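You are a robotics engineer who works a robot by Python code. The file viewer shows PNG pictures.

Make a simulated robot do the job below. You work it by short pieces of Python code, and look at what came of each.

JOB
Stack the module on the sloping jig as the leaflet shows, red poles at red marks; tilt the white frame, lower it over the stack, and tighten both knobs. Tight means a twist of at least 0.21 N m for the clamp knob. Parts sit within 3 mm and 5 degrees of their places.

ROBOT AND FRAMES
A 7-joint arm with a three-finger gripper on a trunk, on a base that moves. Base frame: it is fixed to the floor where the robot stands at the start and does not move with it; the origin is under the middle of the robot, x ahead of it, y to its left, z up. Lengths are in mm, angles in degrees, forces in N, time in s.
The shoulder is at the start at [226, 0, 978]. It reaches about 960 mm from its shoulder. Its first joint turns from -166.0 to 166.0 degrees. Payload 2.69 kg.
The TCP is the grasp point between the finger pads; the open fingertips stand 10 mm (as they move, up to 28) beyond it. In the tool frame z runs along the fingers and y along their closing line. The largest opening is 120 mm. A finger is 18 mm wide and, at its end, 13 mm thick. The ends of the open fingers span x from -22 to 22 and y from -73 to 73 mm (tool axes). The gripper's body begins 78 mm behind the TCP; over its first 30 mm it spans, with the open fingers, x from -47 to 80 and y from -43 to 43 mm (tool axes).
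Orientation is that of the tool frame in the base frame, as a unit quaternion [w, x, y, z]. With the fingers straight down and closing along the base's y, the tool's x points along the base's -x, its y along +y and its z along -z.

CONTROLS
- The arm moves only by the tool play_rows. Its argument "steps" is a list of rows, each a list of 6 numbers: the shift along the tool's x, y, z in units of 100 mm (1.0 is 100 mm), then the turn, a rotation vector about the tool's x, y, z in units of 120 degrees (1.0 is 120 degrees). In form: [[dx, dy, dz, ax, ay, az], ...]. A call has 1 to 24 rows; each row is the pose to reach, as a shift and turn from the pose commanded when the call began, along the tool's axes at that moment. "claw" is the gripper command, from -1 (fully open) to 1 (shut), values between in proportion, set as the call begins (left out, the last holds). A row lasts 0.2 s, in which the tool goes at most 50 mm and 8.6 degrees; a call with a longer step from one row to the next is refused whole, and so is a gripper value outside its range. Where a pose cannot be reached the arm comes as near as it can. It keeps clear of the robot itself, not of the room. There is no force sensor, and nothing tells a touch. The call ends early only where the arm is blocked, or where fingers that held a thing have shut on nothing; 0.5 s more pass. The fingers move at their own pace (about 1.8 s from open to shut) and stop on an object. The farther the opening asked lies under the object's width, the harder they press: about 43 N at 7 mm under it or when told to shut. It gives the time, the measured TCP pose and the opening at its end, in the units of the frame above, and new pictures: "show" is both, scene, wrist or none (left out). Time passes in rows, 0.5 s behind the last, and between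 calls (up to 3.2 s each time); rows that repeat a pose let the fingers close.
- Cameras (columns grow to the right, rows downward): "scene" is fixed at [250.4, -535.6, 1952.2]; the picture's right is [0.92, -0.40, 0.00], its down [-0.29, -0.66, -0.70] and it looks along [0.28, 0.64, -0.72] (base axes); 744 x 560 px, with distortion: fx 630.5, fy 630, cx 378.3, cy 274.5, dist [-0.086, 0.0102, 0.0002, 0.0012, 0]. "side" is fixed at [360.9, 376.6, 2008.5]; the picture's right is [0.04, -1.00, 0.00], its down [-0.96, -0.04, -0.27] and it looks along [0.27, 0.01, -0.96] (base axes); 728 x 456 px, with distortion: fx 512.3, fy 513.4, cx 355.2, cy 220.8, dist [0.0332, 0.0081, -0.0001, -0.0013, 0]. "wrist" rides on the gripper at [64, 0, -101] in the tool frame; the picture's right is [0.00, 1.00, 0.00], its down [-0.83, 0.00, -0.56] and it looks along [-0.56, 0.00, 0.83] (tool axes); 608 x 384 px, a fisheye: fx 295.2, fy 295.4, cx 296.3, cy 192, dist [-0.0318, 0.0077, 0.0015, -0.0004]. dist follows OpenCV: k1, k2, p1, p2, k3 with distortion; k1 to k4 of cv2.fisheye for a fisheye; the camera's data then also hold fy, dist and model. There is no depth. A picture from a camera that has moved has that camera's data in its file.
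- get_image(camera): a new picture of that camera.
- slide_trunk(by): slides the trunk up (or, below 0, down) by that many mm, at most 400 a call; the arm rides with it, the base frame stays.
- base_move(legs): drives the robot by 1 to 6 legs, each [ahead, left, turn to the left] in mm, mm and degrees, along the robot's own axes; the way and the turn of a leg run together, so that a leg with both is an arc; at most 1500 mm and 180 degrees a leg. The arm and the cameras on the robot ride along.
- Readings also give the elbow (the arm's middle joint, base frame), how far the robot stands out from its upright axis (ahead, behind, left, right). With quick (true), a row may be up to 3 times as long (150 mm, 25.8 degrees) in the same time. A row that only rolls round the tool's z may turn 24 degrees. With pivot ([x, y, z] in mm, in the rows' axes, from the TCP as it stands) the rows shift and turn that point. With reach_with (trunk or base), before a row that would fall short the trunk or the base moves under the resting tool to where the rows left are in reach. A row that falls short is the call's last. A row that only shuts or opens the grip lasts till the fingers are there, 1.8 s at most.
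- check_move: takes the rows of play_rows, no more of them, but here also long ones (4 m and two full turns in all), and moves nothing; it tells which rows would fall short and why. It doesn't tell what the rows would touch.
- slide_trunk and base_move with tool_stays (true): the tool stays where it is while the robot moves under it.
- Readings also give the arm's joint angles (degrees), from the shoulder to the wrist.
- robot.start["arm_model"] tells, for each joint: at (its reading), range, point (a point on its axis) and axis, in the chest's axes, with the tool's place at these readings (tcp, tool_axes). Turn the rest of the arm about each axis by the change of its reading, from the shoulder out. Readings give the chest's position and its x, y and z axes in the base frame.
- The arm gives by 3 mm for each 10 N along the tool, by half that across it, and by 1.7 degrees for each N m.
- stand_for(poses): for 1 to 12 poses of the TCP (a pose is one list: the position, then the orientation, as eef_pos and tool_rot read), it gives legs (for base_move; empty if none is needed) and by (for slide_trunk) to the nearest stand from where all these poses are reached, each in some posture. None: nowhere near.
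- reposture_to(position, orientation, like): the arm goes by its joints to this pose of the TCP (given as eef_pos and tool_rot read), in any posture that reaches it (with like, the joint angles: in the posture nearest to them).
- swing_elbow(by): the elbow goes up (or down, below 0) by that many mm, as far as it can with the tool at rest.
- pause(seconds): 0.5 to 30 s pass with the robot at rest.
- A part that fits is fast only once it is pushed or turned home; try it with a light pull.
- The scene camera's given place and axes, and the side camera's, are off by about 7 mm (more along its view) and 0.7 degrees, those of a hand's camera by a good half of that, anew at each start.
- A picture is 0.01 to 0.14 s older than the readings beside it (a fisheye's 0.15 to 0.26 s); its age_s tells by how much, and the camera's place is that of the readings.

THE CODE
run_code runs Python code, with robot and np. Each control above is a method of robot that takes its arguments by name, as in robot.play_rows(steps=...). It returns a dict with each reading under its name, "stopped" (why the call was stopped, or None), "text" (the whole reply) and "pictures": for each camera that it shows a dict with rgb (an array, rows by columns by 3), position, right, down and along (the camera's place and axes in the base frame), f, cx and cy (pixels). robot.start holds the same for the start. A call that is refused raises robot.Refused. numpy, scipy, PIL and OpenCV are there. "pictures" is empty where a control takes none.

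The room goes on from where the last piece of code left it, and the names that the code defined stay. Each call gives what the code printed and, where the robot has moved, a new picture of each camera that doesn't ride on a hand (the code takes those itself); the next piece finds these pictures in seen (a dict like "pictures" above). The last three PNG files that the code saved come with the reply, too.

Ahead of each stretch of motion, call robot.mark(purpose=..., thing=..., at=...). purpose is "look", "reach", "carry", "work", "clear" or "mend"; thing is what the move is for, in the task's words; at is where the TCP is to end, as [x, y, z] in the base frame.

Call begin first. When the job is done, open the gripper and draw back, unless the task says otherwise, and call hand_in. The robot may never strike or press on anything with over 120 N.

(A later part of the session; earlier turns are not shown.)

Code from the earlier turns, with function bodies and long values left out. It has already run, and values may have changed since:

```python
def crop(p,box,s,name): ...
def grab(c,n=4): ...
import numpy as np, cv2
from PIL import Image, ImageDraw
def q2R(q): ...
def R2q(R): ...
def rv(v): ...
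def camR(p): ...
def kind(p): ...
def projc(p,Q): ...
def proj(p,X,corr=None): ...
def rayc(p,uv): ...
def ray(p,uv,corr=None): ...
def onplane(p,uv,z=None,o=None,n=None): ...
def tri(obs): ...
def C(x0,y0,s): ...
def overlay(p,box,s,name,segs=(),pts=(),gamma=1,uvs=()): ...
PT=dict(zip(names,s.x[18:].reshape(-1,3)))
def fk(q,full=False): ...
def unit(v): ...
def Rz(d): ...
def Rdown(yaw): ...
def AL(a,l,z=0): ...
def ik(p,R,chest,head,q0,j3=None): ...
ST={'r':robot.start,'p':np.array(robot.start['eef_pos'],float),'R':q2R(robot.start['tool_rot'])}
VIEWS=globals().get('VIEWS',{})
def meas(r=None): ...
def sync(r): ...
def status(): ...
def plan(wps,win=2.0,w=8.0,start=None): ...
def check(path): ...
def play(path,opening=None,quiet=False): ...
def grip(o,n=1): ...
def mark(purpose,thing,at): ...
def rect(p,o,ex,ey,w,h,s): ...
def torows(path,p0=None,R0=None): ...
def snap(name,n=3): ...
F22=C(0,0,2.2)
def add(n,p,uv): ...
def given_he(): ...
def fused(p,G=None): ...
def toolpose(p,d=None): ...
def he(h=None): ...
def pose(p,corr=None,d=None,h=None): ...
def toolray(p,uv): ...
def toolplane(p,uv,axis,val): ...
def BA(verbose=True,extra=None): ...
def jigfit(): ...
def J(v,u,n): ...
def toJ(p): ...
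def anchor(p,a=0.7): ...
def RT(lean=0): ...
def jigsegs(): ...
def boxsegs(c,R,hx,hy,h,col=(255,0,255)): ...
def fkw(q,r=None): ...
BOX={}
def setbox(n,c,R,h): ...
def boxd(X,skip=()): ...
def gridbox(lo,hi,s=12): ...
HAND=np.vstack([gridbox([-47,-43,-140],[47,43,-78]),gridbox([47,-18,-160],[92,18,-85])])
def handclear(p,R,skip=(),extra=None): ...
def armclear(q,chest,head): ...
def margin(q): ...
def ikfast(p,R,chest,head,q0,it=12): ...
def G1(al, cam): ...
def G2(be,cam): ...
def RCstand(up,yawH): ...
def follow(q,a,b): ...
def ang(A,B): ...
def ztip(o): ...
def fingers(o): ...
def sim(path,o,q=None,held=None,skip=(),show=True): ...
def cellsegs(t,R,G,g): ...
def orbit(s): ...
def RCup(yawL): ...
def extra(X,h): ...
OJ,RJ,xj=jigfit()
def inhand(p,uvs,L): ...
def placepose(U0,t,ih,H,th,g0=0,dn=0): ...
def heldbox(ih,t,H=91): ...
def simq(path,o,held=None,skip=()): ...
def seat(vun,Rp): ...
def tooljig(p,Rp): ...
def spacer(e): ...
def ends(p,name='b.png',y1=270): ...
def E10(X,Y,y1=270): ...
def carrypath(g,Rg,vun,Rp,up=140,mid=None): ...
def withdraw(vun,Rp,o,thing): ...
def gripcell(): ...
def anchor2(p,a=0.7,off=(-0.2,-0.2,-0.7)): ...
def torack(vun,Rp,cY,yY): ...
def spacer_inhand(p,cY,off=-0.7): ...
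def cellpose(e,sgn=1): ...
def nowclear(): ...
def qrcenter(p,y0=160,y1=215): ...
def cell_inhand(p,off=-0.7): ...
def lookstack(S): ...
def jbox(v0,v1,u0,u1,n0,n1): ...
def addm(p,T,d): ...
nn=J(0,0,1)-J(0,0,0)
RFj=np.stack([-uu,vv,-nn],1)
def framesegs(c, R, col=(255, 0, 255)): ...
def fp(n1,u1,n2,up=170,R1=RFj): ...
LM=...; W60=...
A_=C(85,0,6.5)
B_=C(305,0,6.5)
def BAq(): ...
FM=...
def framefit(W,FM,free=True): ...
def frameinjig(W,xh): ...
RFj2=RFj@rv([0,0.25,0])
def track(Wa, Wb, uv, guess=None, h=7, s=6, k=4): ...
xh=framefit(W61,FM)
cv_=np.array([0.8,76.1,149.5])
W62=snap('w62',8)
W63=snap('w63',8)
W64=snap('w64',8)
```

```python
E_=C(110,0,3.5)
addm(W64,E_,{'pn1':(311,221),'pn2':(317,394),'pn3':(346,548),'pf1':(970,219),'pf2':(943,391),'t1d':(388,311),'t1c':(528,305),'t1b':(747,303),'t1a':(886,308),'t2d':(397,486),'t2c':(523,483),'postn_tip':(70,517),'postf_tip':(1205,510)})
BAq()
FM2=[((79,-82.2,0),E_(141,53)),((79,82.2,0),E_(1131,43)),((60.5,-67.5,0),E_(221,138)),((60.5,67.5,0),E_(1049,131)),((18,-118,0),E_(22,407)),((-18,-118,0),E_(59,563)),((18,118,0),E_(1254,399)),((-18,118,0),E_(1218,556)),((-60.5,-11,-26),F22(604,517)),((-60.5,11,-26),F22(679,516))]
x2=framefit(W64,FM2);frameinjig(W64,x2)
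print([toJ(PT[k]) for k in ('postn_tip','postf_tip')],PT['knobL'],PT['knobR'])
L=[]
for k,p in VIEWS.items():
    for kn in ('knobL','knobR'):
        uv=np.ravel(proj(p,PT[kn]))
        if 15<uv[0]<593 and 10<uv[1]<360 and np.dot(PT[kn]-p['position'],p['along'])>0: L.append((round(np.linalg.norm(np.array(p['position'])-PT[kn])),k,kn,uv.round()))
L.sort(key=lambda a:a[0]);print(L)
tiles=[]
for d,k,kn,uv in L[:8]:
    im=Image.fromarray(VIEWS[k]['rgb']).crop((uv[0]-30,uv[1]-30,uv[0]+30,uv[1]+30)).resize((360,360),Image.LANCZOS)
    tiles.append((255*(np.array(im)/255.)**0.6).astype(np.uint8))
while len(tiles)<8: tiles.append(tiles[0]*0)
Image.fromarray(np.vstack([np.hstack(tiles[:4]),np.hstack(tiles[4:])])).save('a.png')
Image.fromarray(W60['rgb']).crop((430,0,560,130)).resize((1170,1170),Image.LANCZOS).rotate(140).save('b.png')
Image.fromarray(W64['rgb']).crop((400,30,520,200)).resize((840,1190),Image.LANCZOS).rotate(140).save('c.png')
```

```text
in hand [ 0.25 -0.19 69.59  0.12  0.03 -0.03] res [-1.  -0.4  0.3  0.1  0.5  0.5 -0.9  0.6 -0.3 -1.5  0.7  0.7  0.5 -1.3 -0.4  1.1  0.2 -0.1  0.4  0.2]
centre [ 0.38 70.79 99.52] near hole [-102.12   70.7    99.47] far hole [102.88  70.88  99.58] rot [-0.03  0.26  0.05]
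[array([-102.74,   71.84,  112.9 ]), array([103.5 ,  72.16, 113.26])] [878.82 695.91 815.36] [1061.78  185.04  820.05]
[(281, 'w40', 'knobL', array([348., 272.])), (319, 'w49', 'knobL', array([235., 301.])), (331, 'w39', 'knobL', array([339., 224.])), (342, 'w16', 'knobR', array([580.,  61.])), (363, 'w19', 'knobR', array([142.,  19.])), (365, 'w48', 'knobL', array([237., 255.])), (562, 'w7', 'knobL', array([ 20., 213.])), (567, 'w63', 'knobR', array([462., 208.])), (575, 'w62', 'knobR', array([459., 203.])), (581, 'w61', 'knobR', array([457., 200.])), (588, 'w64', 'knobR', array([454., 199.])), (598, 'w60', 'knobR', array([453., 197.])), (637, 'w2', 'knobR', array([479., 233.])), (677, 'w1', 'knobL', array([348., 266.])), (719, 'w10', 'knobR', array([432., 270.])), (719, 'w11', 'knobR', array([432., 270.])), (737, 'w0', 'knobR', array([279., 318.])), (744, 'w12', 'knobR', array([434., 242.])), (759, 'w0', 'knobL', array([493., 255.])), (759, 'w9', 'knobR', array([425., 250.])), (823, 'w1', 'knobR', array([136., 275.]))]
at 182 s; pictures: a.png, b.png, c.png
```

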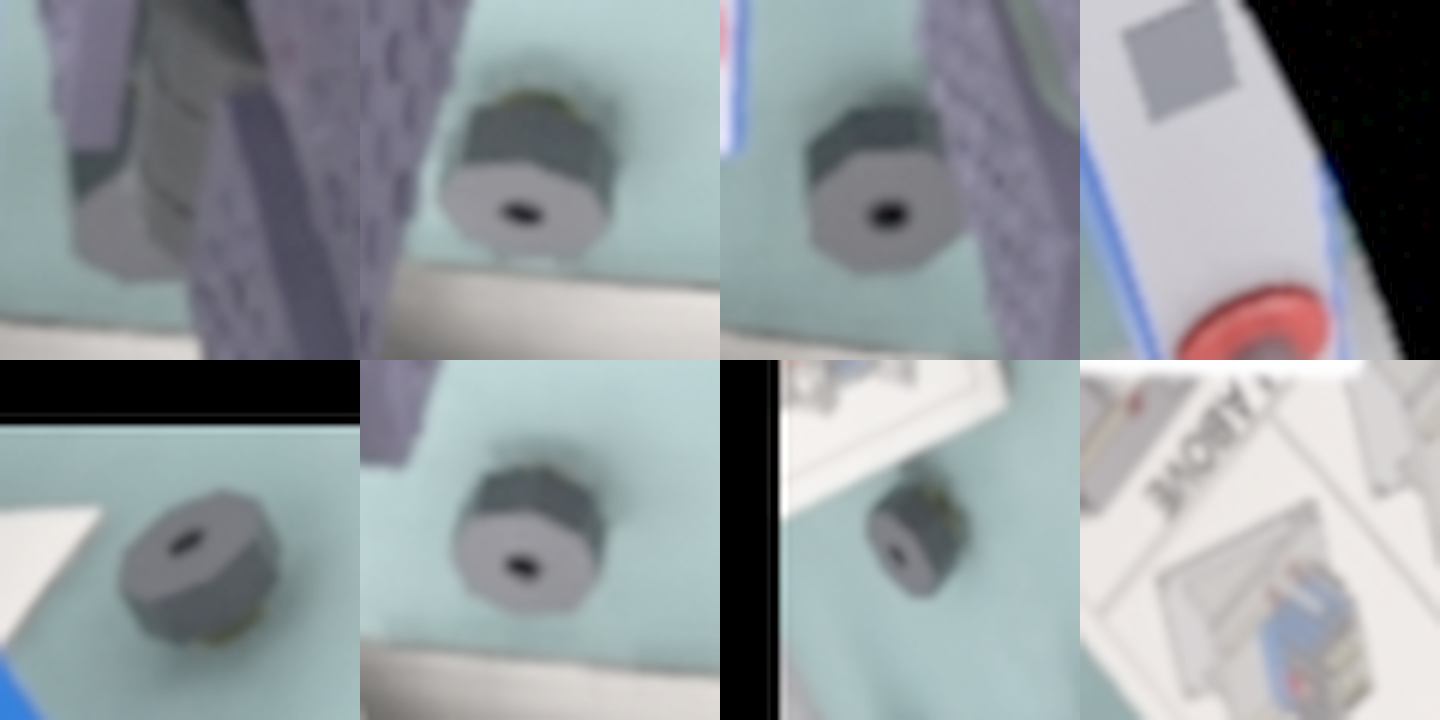

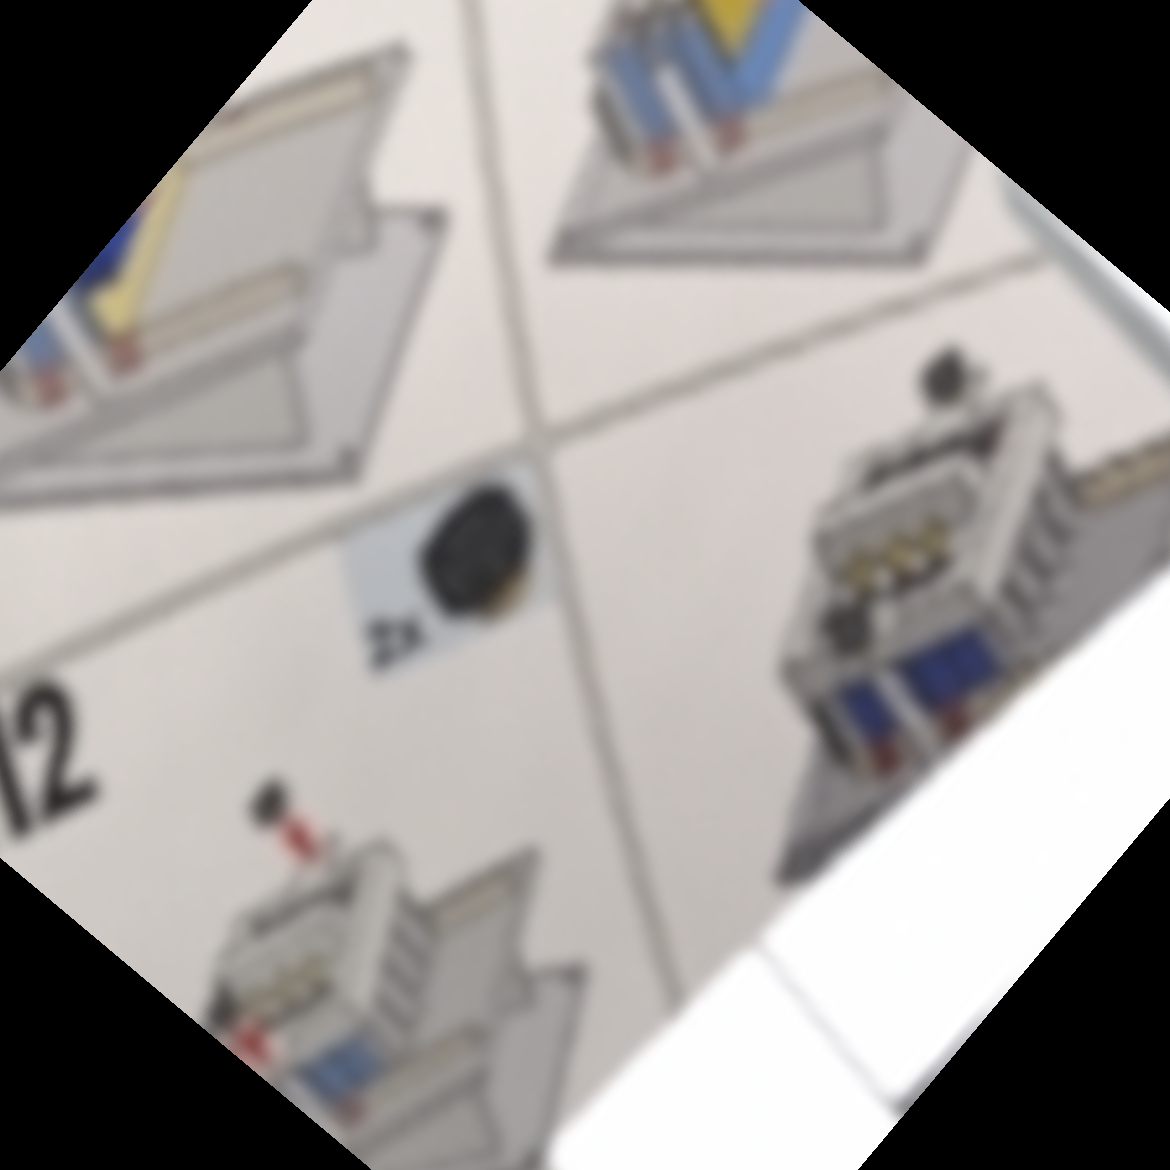

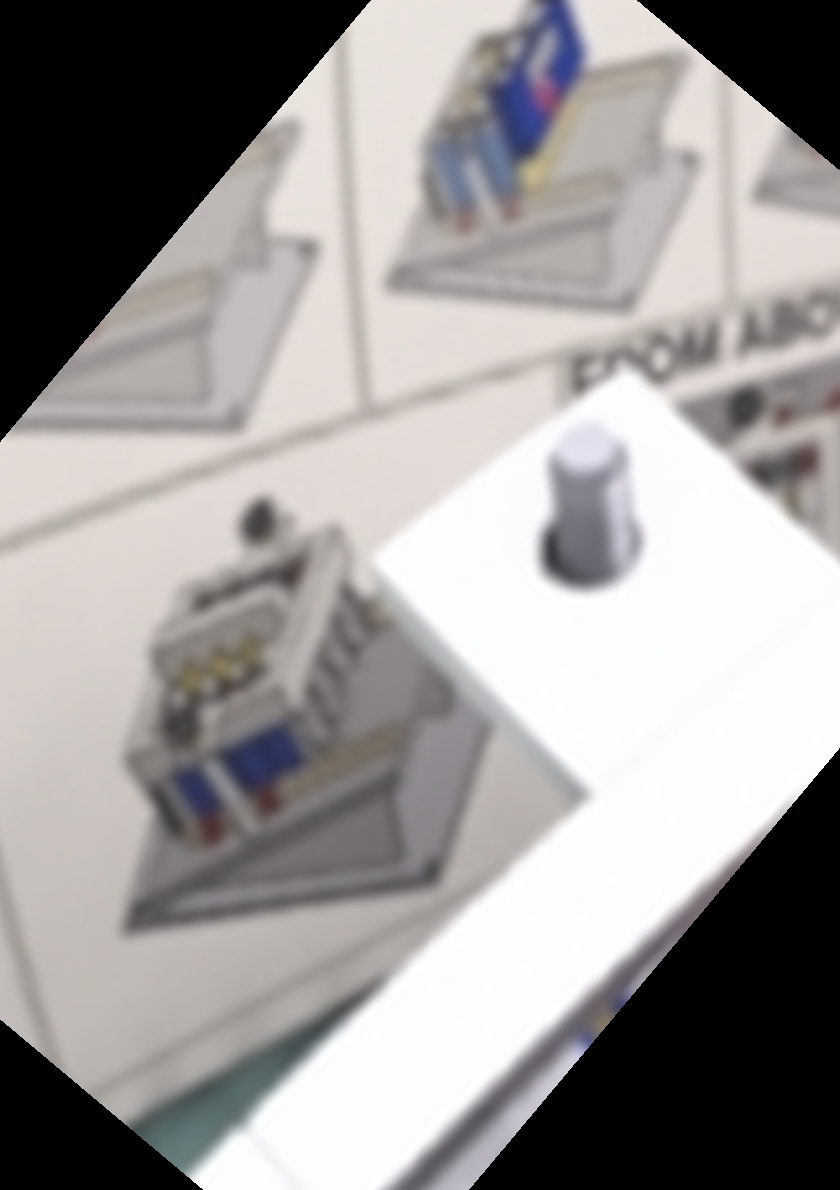

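```python
T49=C(205,271,6);T39=C(309,194,6);T48=C(207,225,6);T7=C(-10,183,6);T19=C(112,-11,6)
V=VIEWS
oL=[(V['w49'],T49(161,214)),(V['w39'],T39(168,215)),(V['w48'],T48(162,207)),(V['w7'],T7(177,196))]
cKL=tri(oL);print(cKL,[np.ravel(proj(p,cKL))-uv for p,uv in oL])
def polar(p,T,uvs,c):
    X=np.array([onplane(p,T(*uv),z=c[2])-c for uv in uvs]);a=np.degrees(np.arctan2(X[:,1],X[:,0]));print(np.hypot(X[:,0],X[:,1]).round(1),a.round(),(a%45).round())
polar(V['w39'],T39,[(126,153),(86,192),(92,242),(140,273),(205,269),(190,148)],onplane(V['w39'],T39(168,215),z=cKL[2]))
polar(V['w48'],T48,[(168,150),(112,152),(91,185),(106,227),(156,253),(210,250),(240,218),(223,175)],onplane(V['w48'],T48(162,207),z=cKL[2]))
cKR=onplane(V['w19'],T19(186,181),z=cKL[2]);print(cKR)
polar(V['w19'],T19,[(222,131),(262,141),(258,185),(215,224),(160,245),(120,228),(125,197),(170,153)],cKR)
print({k:(np.round(v[0]),np.round(v[2])) for k,v in BOX.items()})
print(HAND.min(0),HAND.max(0),len(HAND))
for z0 in range(-360,-60,20):
    h=HAND[(HAND[:,2]>=z0)&(HAND[:,2]<z0+20)]
    if len(h): print(z0,h.min(0)[:2],h.max(0)[:2])
print([PT[k] for k in ('leaf_tl','leaf_tr','leaf_bl','leaf_br')])
```

```text
[875.97 693.87 821.5 ] [array([-0.09, -0.18]), array([-0.17, -0.64]), array([-0.16,  0.25]), array([-0.38, -0.13])]
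[17.1 16.5 15.1 15.  16.  15.9] [ 141. -180. -134.  -85.  -38.  101.] [ 6.  0.  1.  5.  7. 11.]
[16.8 17.3 15.  14.5 14.6 15.1 16.  17. ] [  91.  131.  171. -139.  -90.  -43.    4.   49.] [ 1. 41. 36. 41.  0.  2.  4.  4.]
[1061.34  183.54  821.5 ]
[14.3 16.  18.7 19.1 17.9 15.  13.7 12.8] [  11.  -37.  -85. -118. -154.  156.  117.   60.] [11.  8.  5. 17. 26. 21. 27. 15.]
{'table': (array([651., 971., 785.]), array([ 309., 1200.,   15.])), 'jigbase': (array([711., 349., 806.]), array([111., 150.,   4.])), 'deck': (array([711., 343., 876.]), array([117., 135.,   7.])), 'stop': (array([687., 448., 873.]), array([72.,  7., 29.])), 'stack': (array([701., 387., 925.]), array([74., 71., 55.])), 'postn': (array([602., 363., 928.]), array([ 7.,  7., 57.])), 'railn': (array([635., 314., 897.]), array([  6., 113.,   8.])), 'postf': (array([800., 409., 928.]), array([ 7.,  7., 57.])), 'railf': (array([792., 350., 897.]), array([  6., 113.,   8.])), 'rack': (array([684.,  -4., 814.]), array([ 47., 125.,  12.])), 'leaf': (array([934., 436., 935.]), array([211., 151.,   2.])), 'KL': (array([876., 694., 811.]), array([16., 16.,  9.])), 'KR': (array([1062.,  185.,  811.]), array([16., 16.,  9.]))}
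[ -47.  -43. -160.] [ 92.  43. -78.] 332
-160 [ 47. -18.] [92. 18.]
-140 [-47. -43.] [92. 43.]
-120 [-47. -43.] [92. 43.]
-100 [-47. -43.] [92. 43.]
-80 [-47. -43.] [47. 43.]
[array([ 979.56,  655.58, 1063.18]), array([1042.36,  239.  , 1064.04]), array([831.48, 637.48, 798.97]), array([892.3 , 217.06, 804.9 ])]
at 182 s; pictures: none, as the robot has not moved
```

```python
setbox('frame',J(0.3,71,84),RJ,[82.5,79,15.5]);setbox('bar',J(0.3,71,110),RJ,[11,61,15.5]);setbox('ears',J(0.3,71,96),RJ,[118,18,3.5])
HAND0=HAND.copy()
HAND2=np.vstack([gridbox([-27,-43,-140],[27,43,-78],6),gridbox([-47,-24,-140],[0,24,-78],6),gridbox([27,-20,-160],[92,20,-82],6)]+[np.array([[42*np.cos(a),42*np.sin(a),z] for a in np.linspace(0,6.28,32)]) for z in range(-290,-140,8)])
gK=np.array([876,693.9,833.])
for yaw in np.arange(24.5,360,45):
    out=[]
    for H_ in (HAND0,HAND2):
        HAND=H_
        out.append(min(handclear(gK+[0,0,dz],Rdown(yaw),('KL','table'),fingers(46)) for dz in (0,20,40,60)))
    print(yaw,out)
HAND=HAND2
RK=Rdown(204.5);p0=ST['p'].copy()
path=plan([(p0+[35,110,5],RFj@rv([0,0,-30]),40),(gK+[-22,14,135],RK,45),(gK+[-2,2,42],RK,30)])
print(simq(path,46,skip=('KL',))[:3])
lf=[(PT['leaf_bl'],PT['leaf_tl']),(PT['leaf_bl'],PT['leaf_br']),(PT['leaf_tr'],PT['leaf_br']),(PT['leaf_tl'],PT['leaf_tr'])]
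overlay(V['w38'],(0,0,608,384),2.2,'a.png',lf);overlay(V['w48'],(0,0,608,384),2.2,'b.png',lf);overlay(V['w19'],(0,0,608,384),2.2,'c.png',lf)
```

```text
24.5 [(6, 'leaf'), (6, 'leaf')]
69.5 [(-1, 'leaf'), (4, 'leaf')]
114.5 [(6, 'leaf'), (5, 'leaf')]
159.5 [(-2, 'leaf'), (2, 'leaf')]
204.5 [(10, 'leaf'), (9, 'leaf')]
249.5 [(-1, 'leaf'), (9, 'leaf')]
294.5 [(-1, 'leaf'), (-2, 'leaf')]
339.5 [(-2, 'leaf'), (-2, 'leaf')]
hand [19, 25, 35, 46, 56, 68, 68, 76, 90, 85, 77, 73, 53, 41, 36, 28, 20, 13, 12] 
arm [146, 153, 164, 173, 163, 152, 138, 126, 114, 104, 96, 90, 85, 78, 69, 57, 44, 35, 33] 
held [] 
q [  40.   98.  -87.   82.  -82.   94. -149.] [ 86. 117. -67. 118. -73. 111. -57.]
19 rows: every row is in reach
(True, 12, 33)
at 182 s; pictures: scene, side, a.png, b.png, c.png
```

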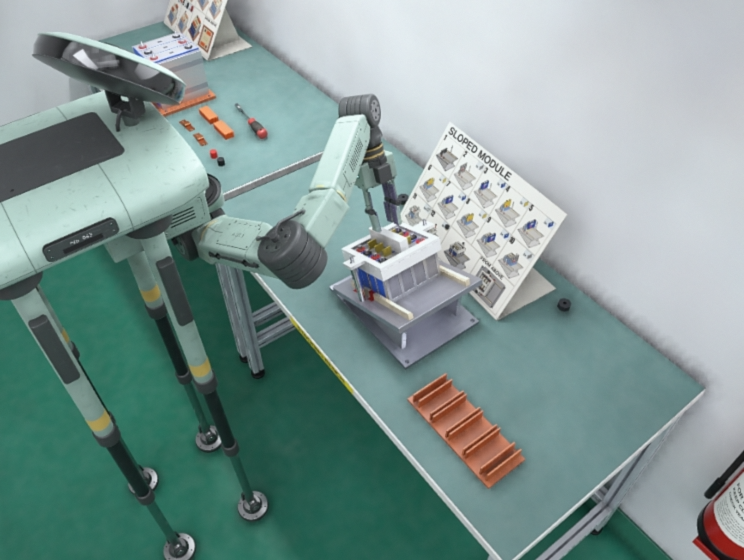

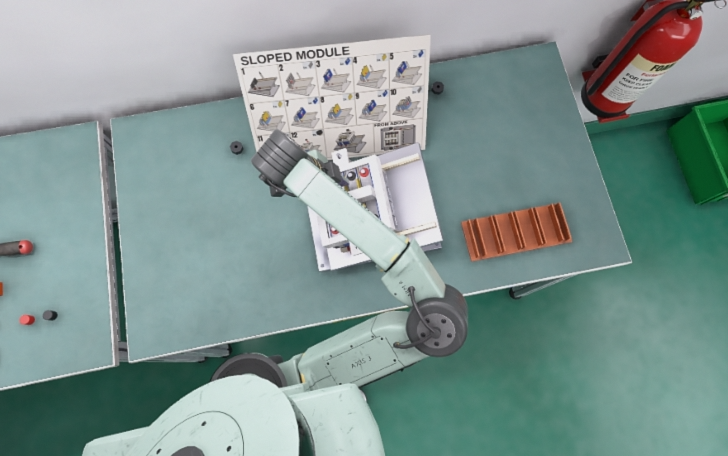

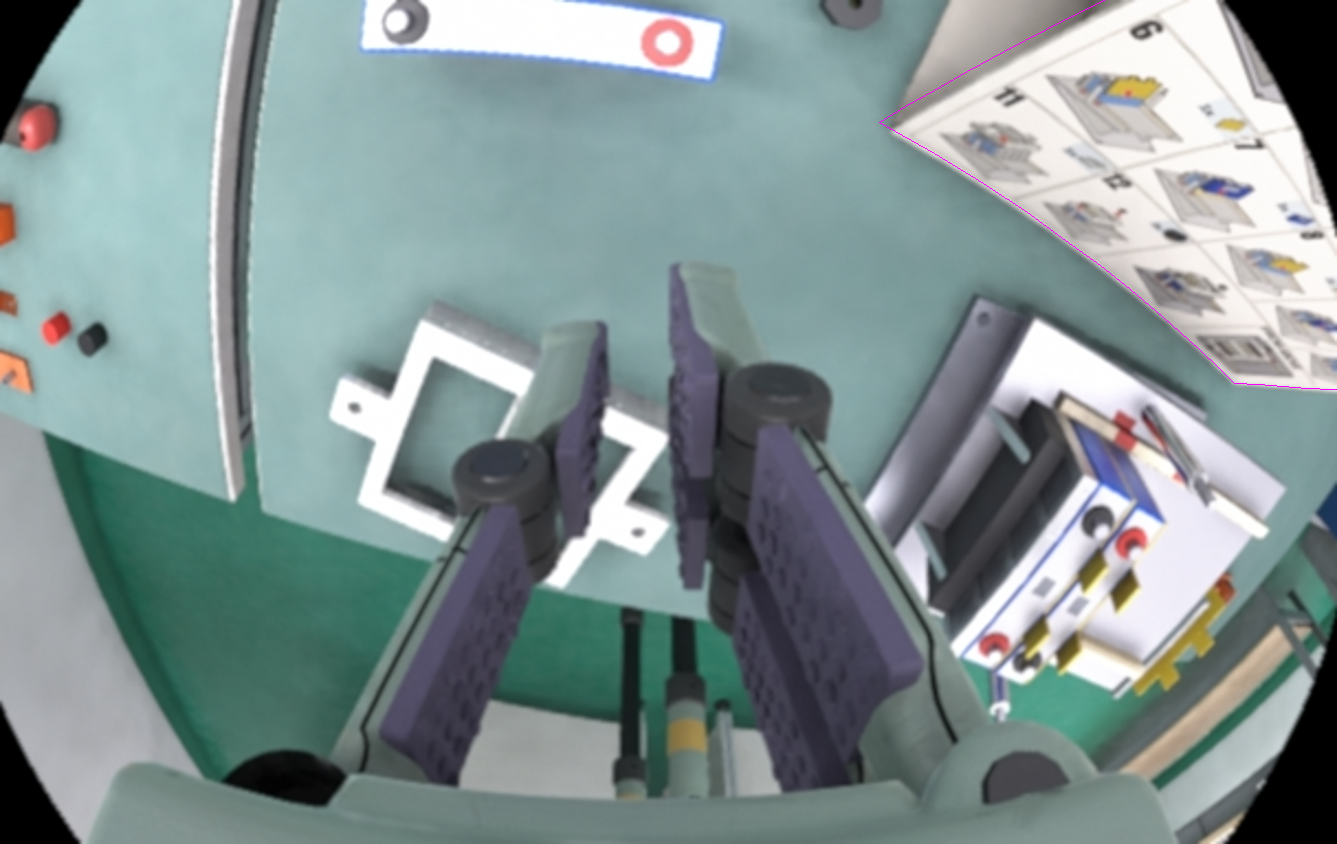

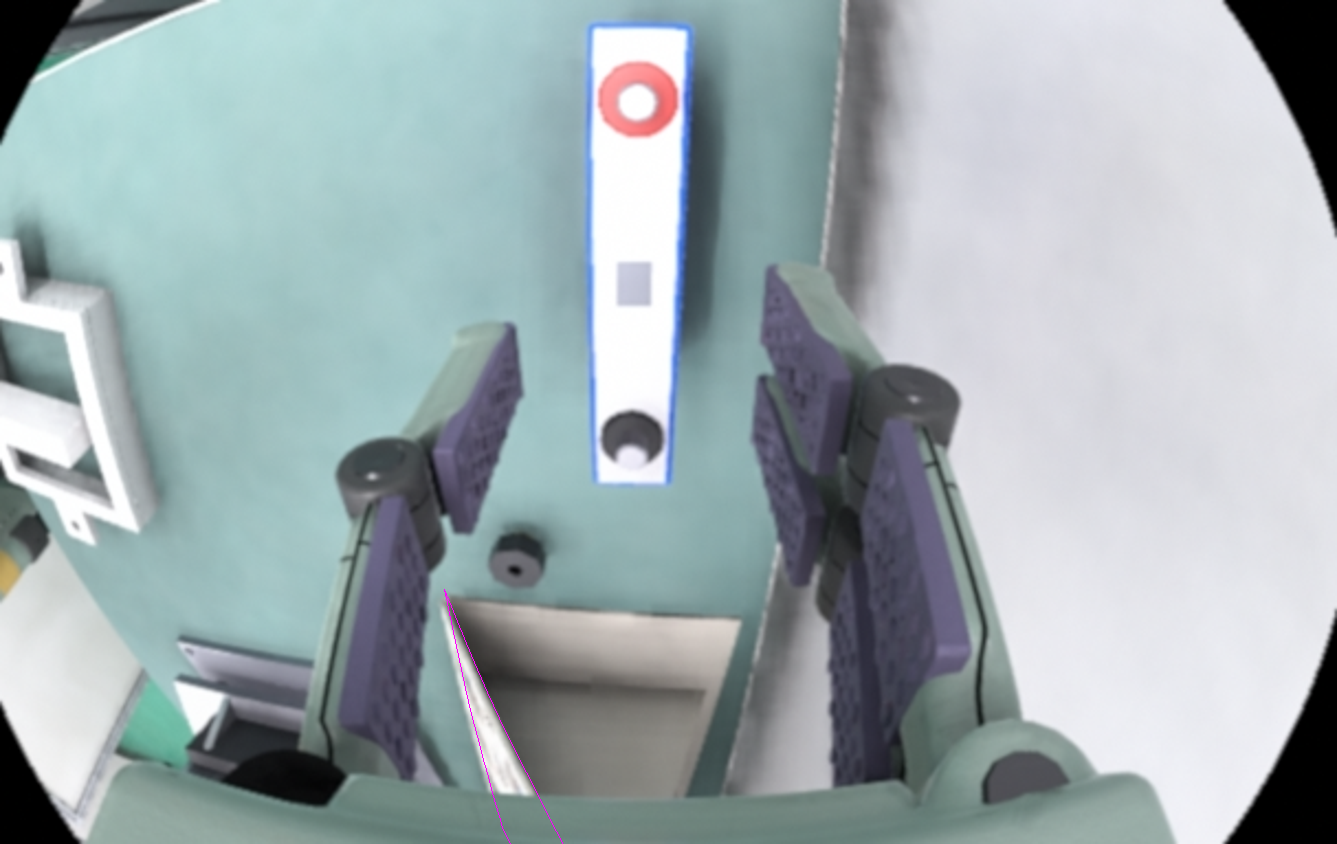

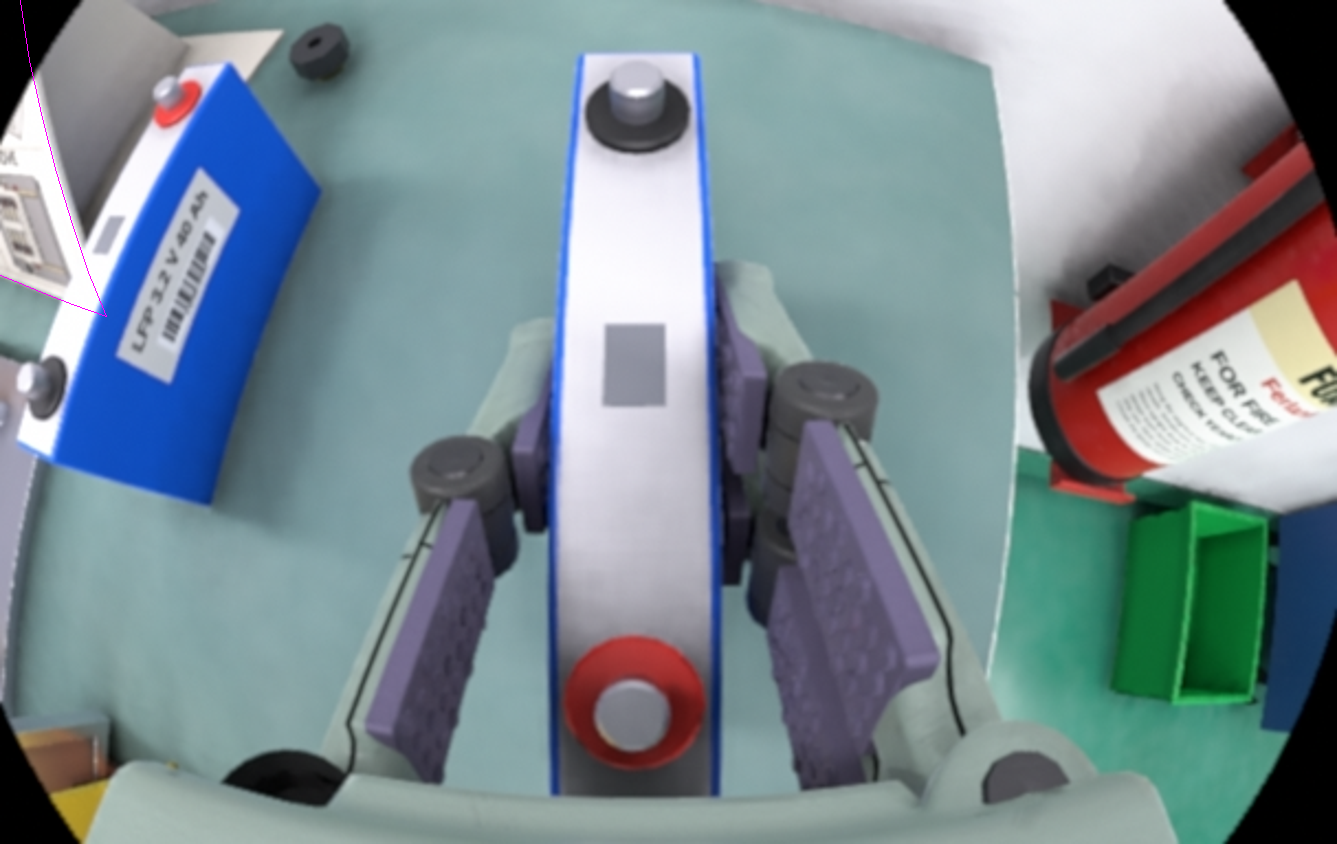

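```python
anchor2(W64,0.8,off=(0,0,0));p0=ST['p'].copy()
path=plan([(p0+[35,110,5],RFj@rv([0,0,-30]),42),(gK+[-24,16,135],RK,45),(gK+[-2,4,42],RK,30)])
res=simq(path,46,skip=('KL',));print(res[:3])
if res[0]:
    mark('reach','clamp knob',gK)
    play(path,45)
    W65=snap('w65',6);print(nowclear(),toolpose(W65)[0])
    def knobsegs(c,R,a0,r=16,h=16,col=(255,0,255)):
        P=[c+R@[r*np.cos(a),r*np.sin(a),0] for a in np.radians(a0+45*np.arange(9))]
        return [(P[i],P[i+1],col) for i in range(8)]
    overlay(W65,(0,0,608,384),2.2,'a.png',lf+knobsegs(cKL,np.eye(3),2))
    overlay(W65,(230,80,350,200),10,'b.png',knobsegs(cKL,np.eye(3),2),[cKL],gamma=0.6)
    overlay(grab('scene'),(300,60,500,260),5,'c.png')
```

```text
anchor [-1.09  3.37  1.37]
hand [21, 27, 38, 48, 58, 71, 71, 78, 92, 87, 79, 74, 55, 43, 38, 30, 22, 15, 14] 
arm [148, 155, 166, 173, 163, 152, 138, 126, 114, 104, 96, 90, 85, 78, 69, 57, 44, 36, 33] 
held [] 
q [  40.   98.  -87.   82.  -82.   94. -149.] [ 86. 117. -67. 118. -73. 111. -57.]
19 rows: every row is in reach
(True, 14, 33)
t 186.6 stopped None pos [874.  695.7 875.6] open 44.4 | meas-cmd(tool) [ 0.91 -2.   -0.6 ] [-0.26 -0.41  0.26]
   q [40.3, 97.7, -86.3, 82.0, -82.8, 94.3, -148.7] elbow [639.7, 419.0, 1078.4] base [92.3, 498.2, 13.3] chest [212.2, 527.4, 1026.7]
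(28, 'bar') [873.4  696.84 875.78]
at 187 s; pictures: scene, side, a.png, b.png, c.png
```

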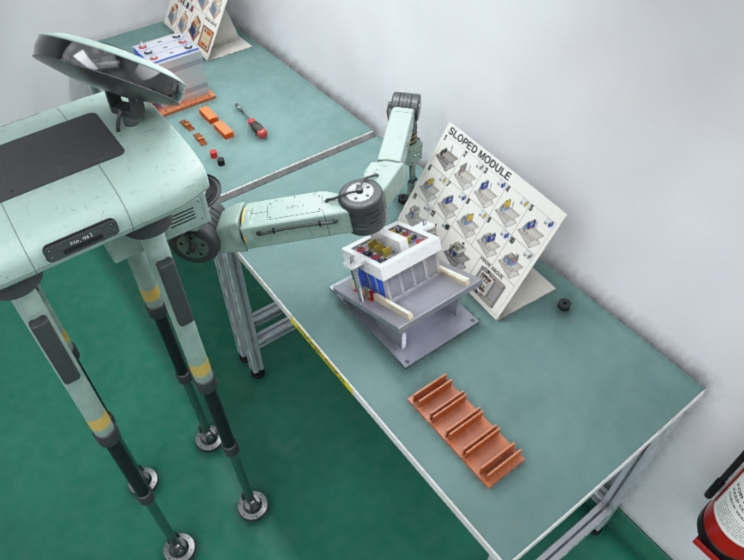

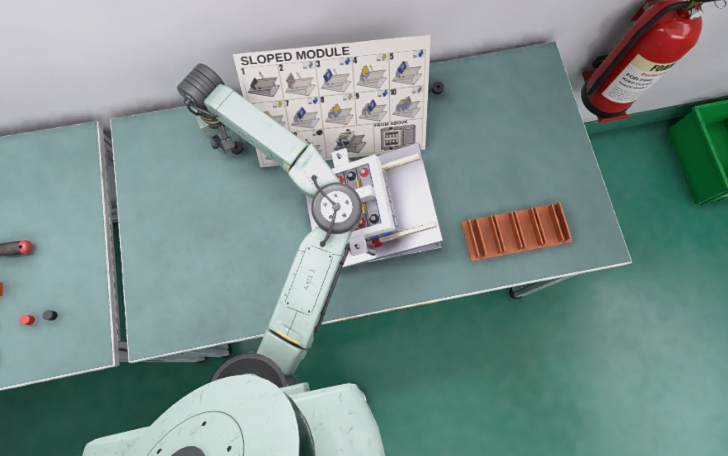

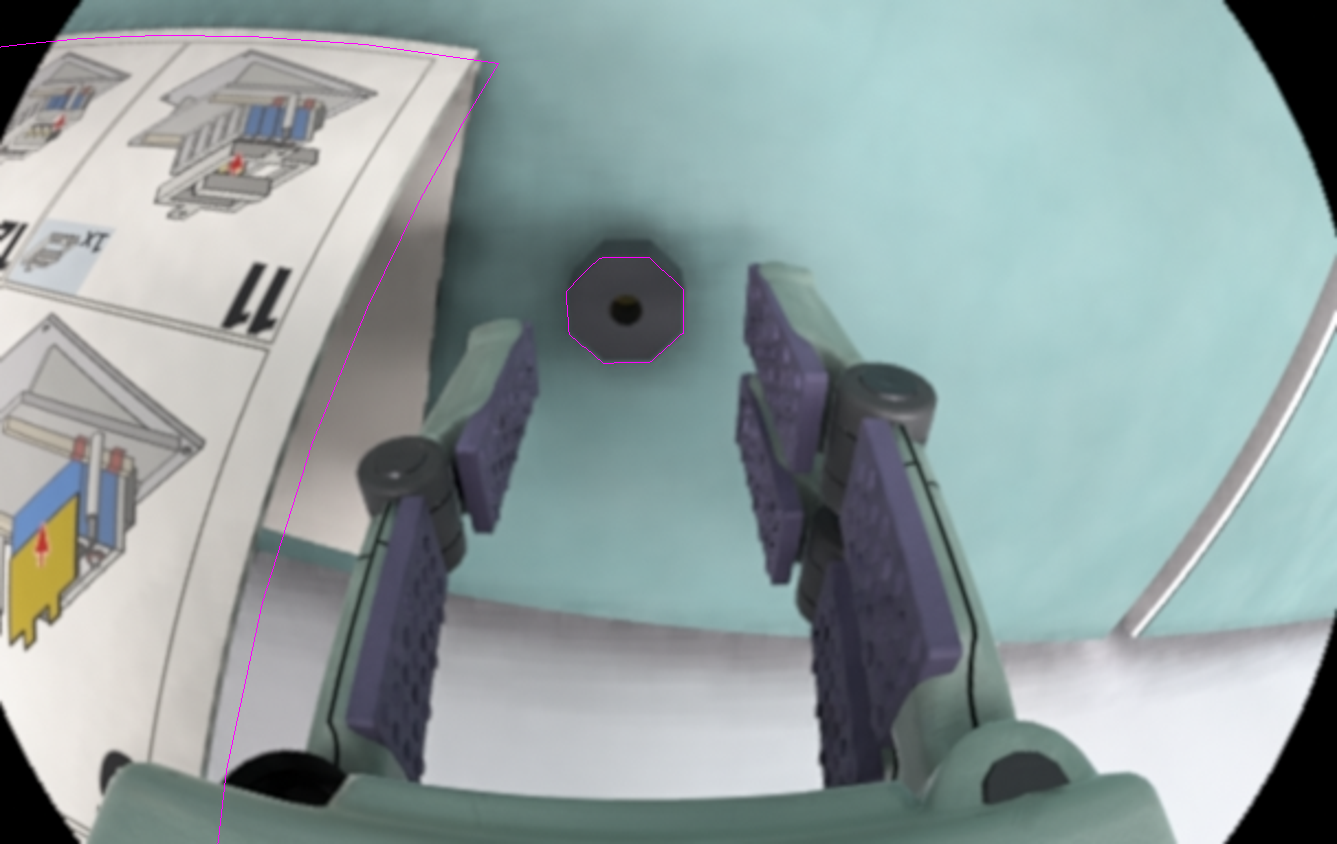

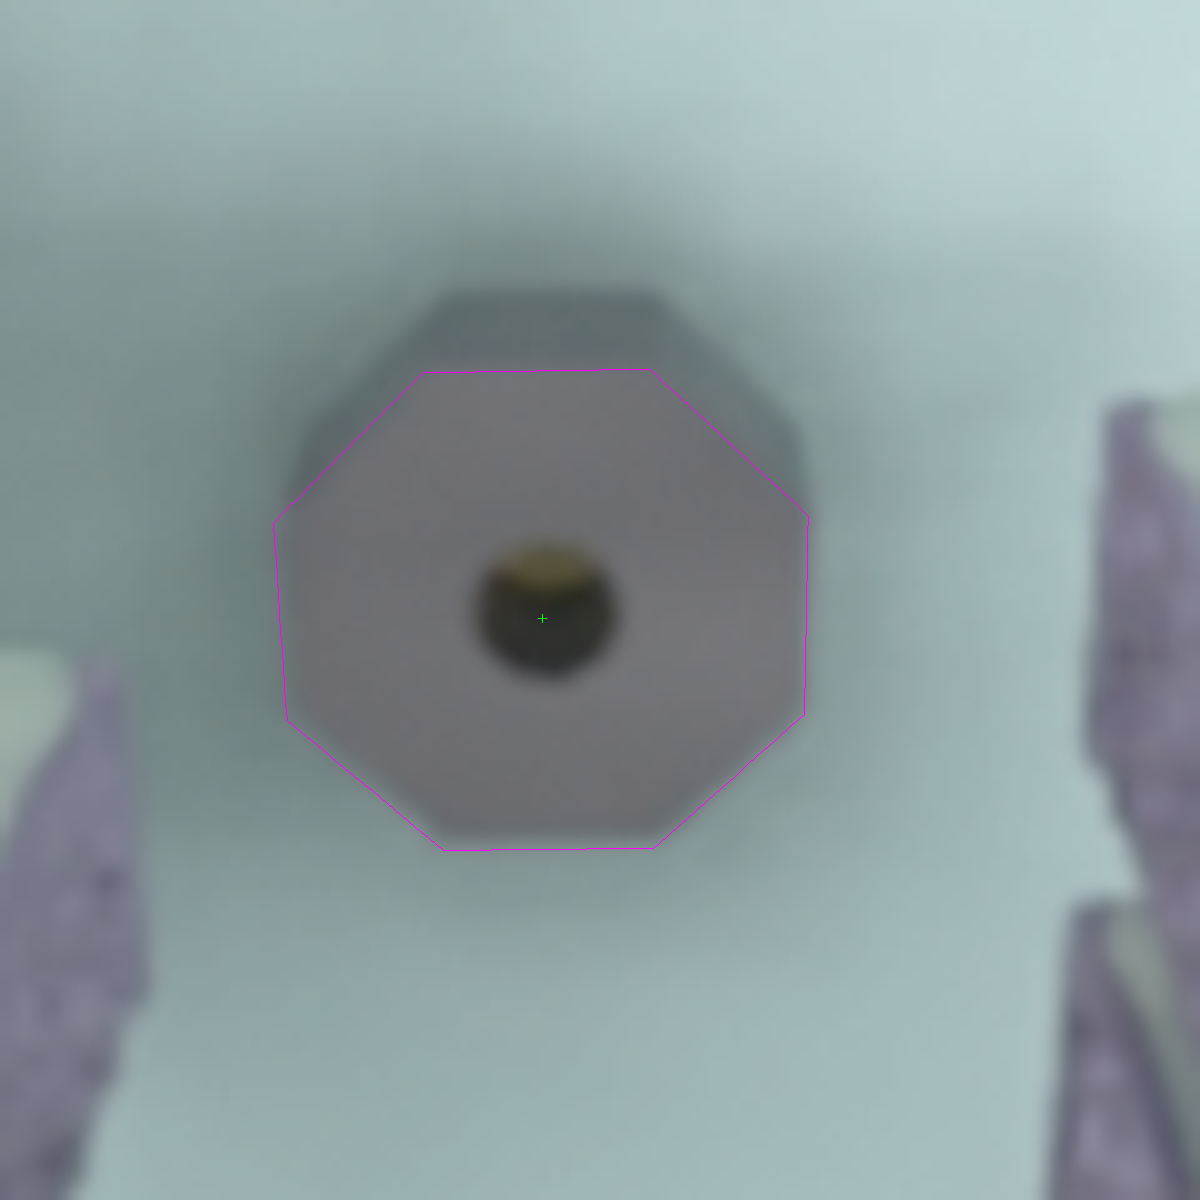

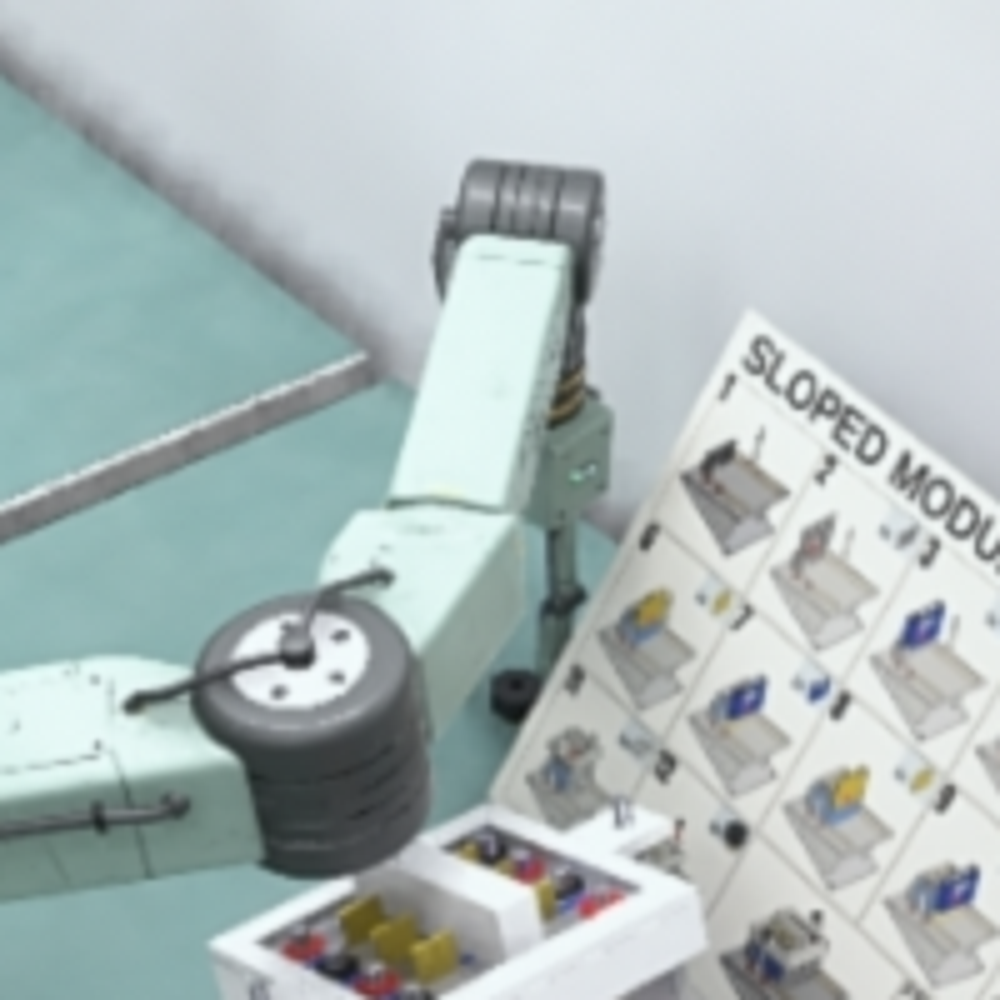

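```python
K_=C(230,80,10)
oL2=oL+[(W65,K_(546,612))]*3
cKL=tri(oL2);print(cKL)
polar(W65,K_,[(428,372),(655,370),(808,517),(803,707),(655,838),(443,838),(292,715),(282,522)],onplane(W65,K_(546,612),z=cKL[2]))
pc,Rc=ST['p'].copy(),ST['R'].copy()
r=robot.swing_elbow(by=55);ST['r']=r;print(r['stopped']);status();print(nowclear())
W66=snap('w66',6);print(toolpose(W66)[0]);print(onplane(W65,K_(546,612),z=cKL[2]))
overlay(W66,(230,80,350,200),10,'b.png',knobsegs(cKL,np.eye(3),2),[cKL],gamma=0.6)
```

```text
[875.79 693.87 821.44]
[15.7 15.6 15.6 15.7 15.7 15.7 15.9 15.6] [-133. -179.  136.   92.   47.    1.  -43.  -87.] [2. 1. 1. 2. 2. 1. 2. 3.]
None
t 187.4 stopped None pos [874.2 695.6 875.5] open 44.4 | meas-cmd(tool) [ 0.77 -2.18 -0.5 ] [-0.15 -0.38  0.37]
   q [39.9, 107.3, -97.6, 82.0, -71.8, 85.0, -150.7] elbow [631.2, 427.1, 1130.4] base [92.3, 498.2, 13.3] chest [210.8, 526.0, 1028.6]
(40, 'leaf')
[873.52 696.79 876.14]
[875.54 693.9  821.44]
at 187 s; pictures: scene, side, b.png
```

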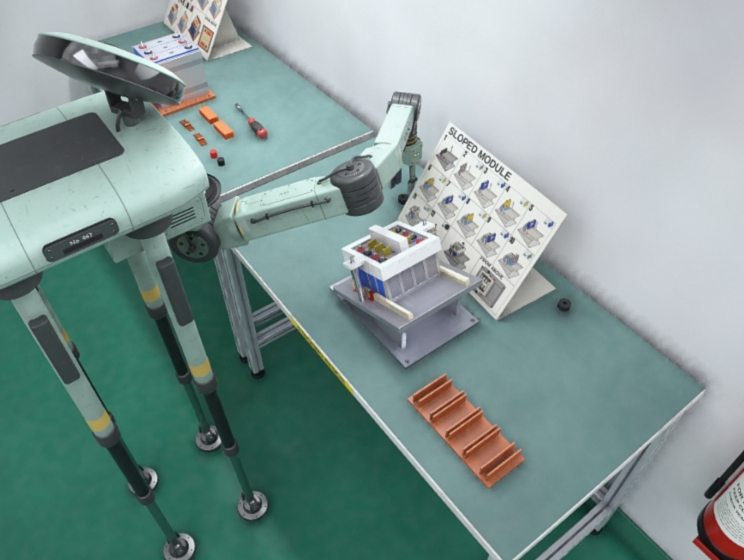

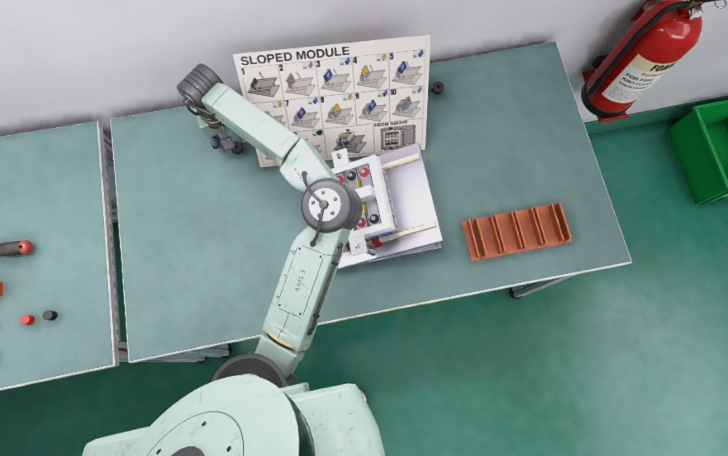

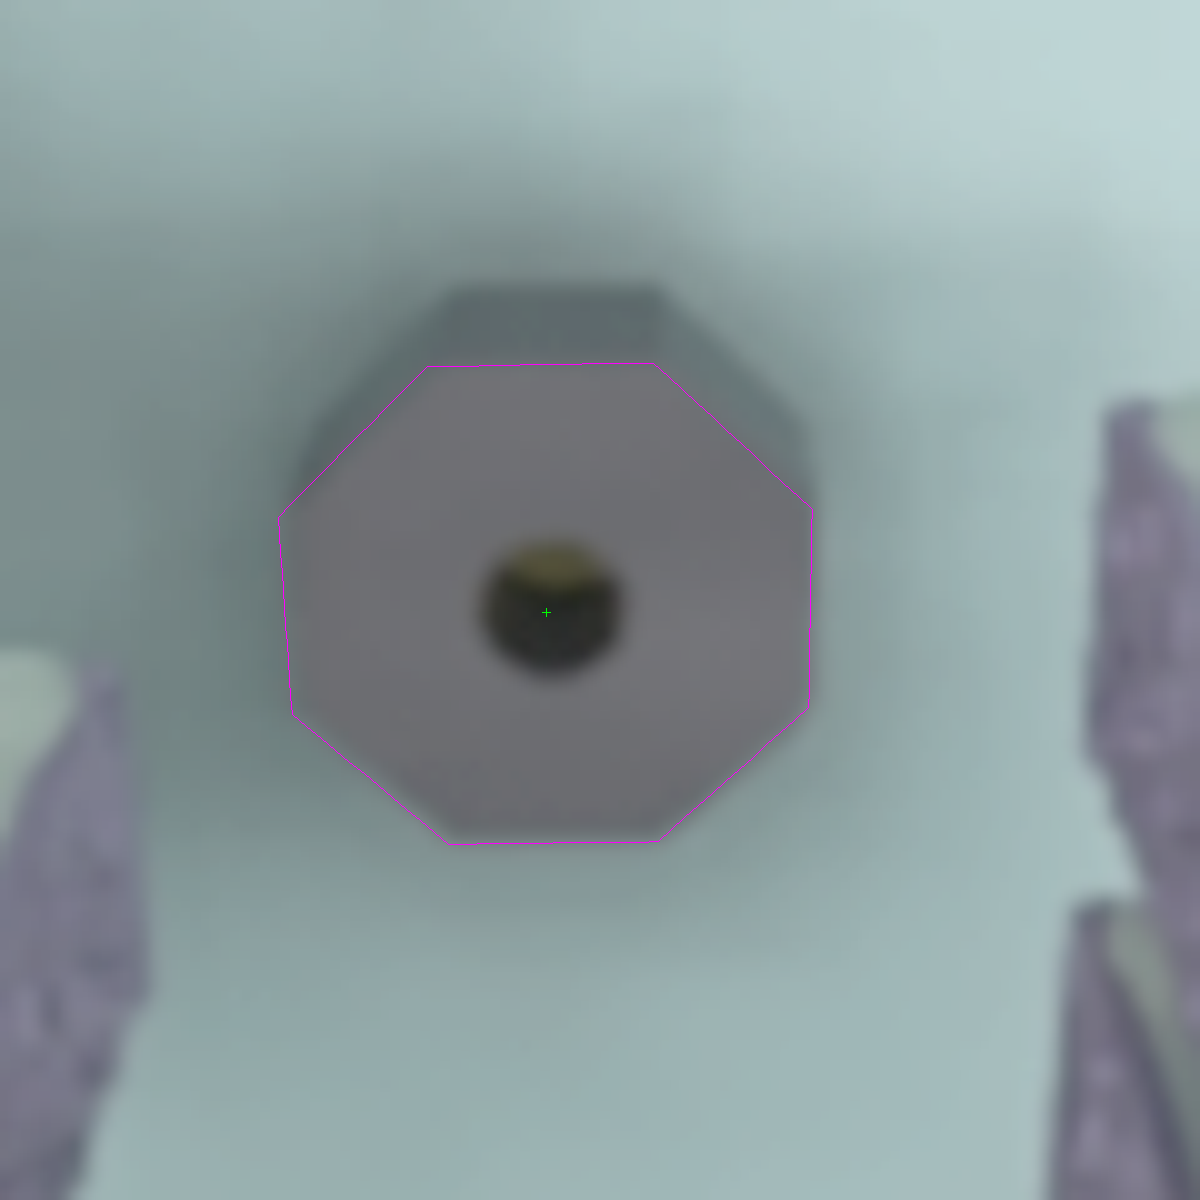

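```python
t,R=toolpose(W66);ck=onplane(W66,K_(552,608),z=821.4);print(ck,R.T@(ck-t))
ST['p']=t.copy()
gK=np.array([ck[0],ck[1],832.3])
path=plan([(gK+[0,0,22],RK,14),(gK,RK,10)],win=1.5)
res=simq(path,45,skip=('KL',));print(res[:3])
play(path)
W67=snap('w67',6);print(nowclear(),toolpose(W67)[0],gK)
overlay(W67,(0,0,608,384),2.2,'a.png',lf)
overlay(W67,(230,120,350,240),10,'b.png',knobsegs(ck,np.eye(3),2,15.7),[ck],gamma=0.6)
overlay(grab('scene'),(300,60,500,260),5,'c.png')
```

```text
[875.46 694.04 821.4 ] [-0.34 -3.4  54.74]
hand [13, 12, 12, 11, 7, 5] 
arm [39, 34, 29, 26, 24, 23] 
held [] 
q [  40.   98.  -96.   82.  -82.   87. -150.] [  40.  105.  -93.   83.  -74.   88. -149.]
6 rows: every row is in reach
(True, 5, 23)
t 189.1 stopped None pos [878.6 693.6 832.4] open 44.4 | meas-cmd(tool) [-2.67 -1.71 -0.1 ] [-0.26 -0.41  0.26]
   q [39.7, 103.8, -100.1, 82.3, -74.8, 81.8, -150.5] elbow [637.6, 425.5, 1108.2] base [92.3, 498.2, 13.3] chest [210.9, 526.0, 1028.6]
(21, 'leaf') [877.82 694.55 832.47] [875.46 694.04 832.3 ]
at 189 s; pictures: scene, side, a.png, b.png, c.png
```

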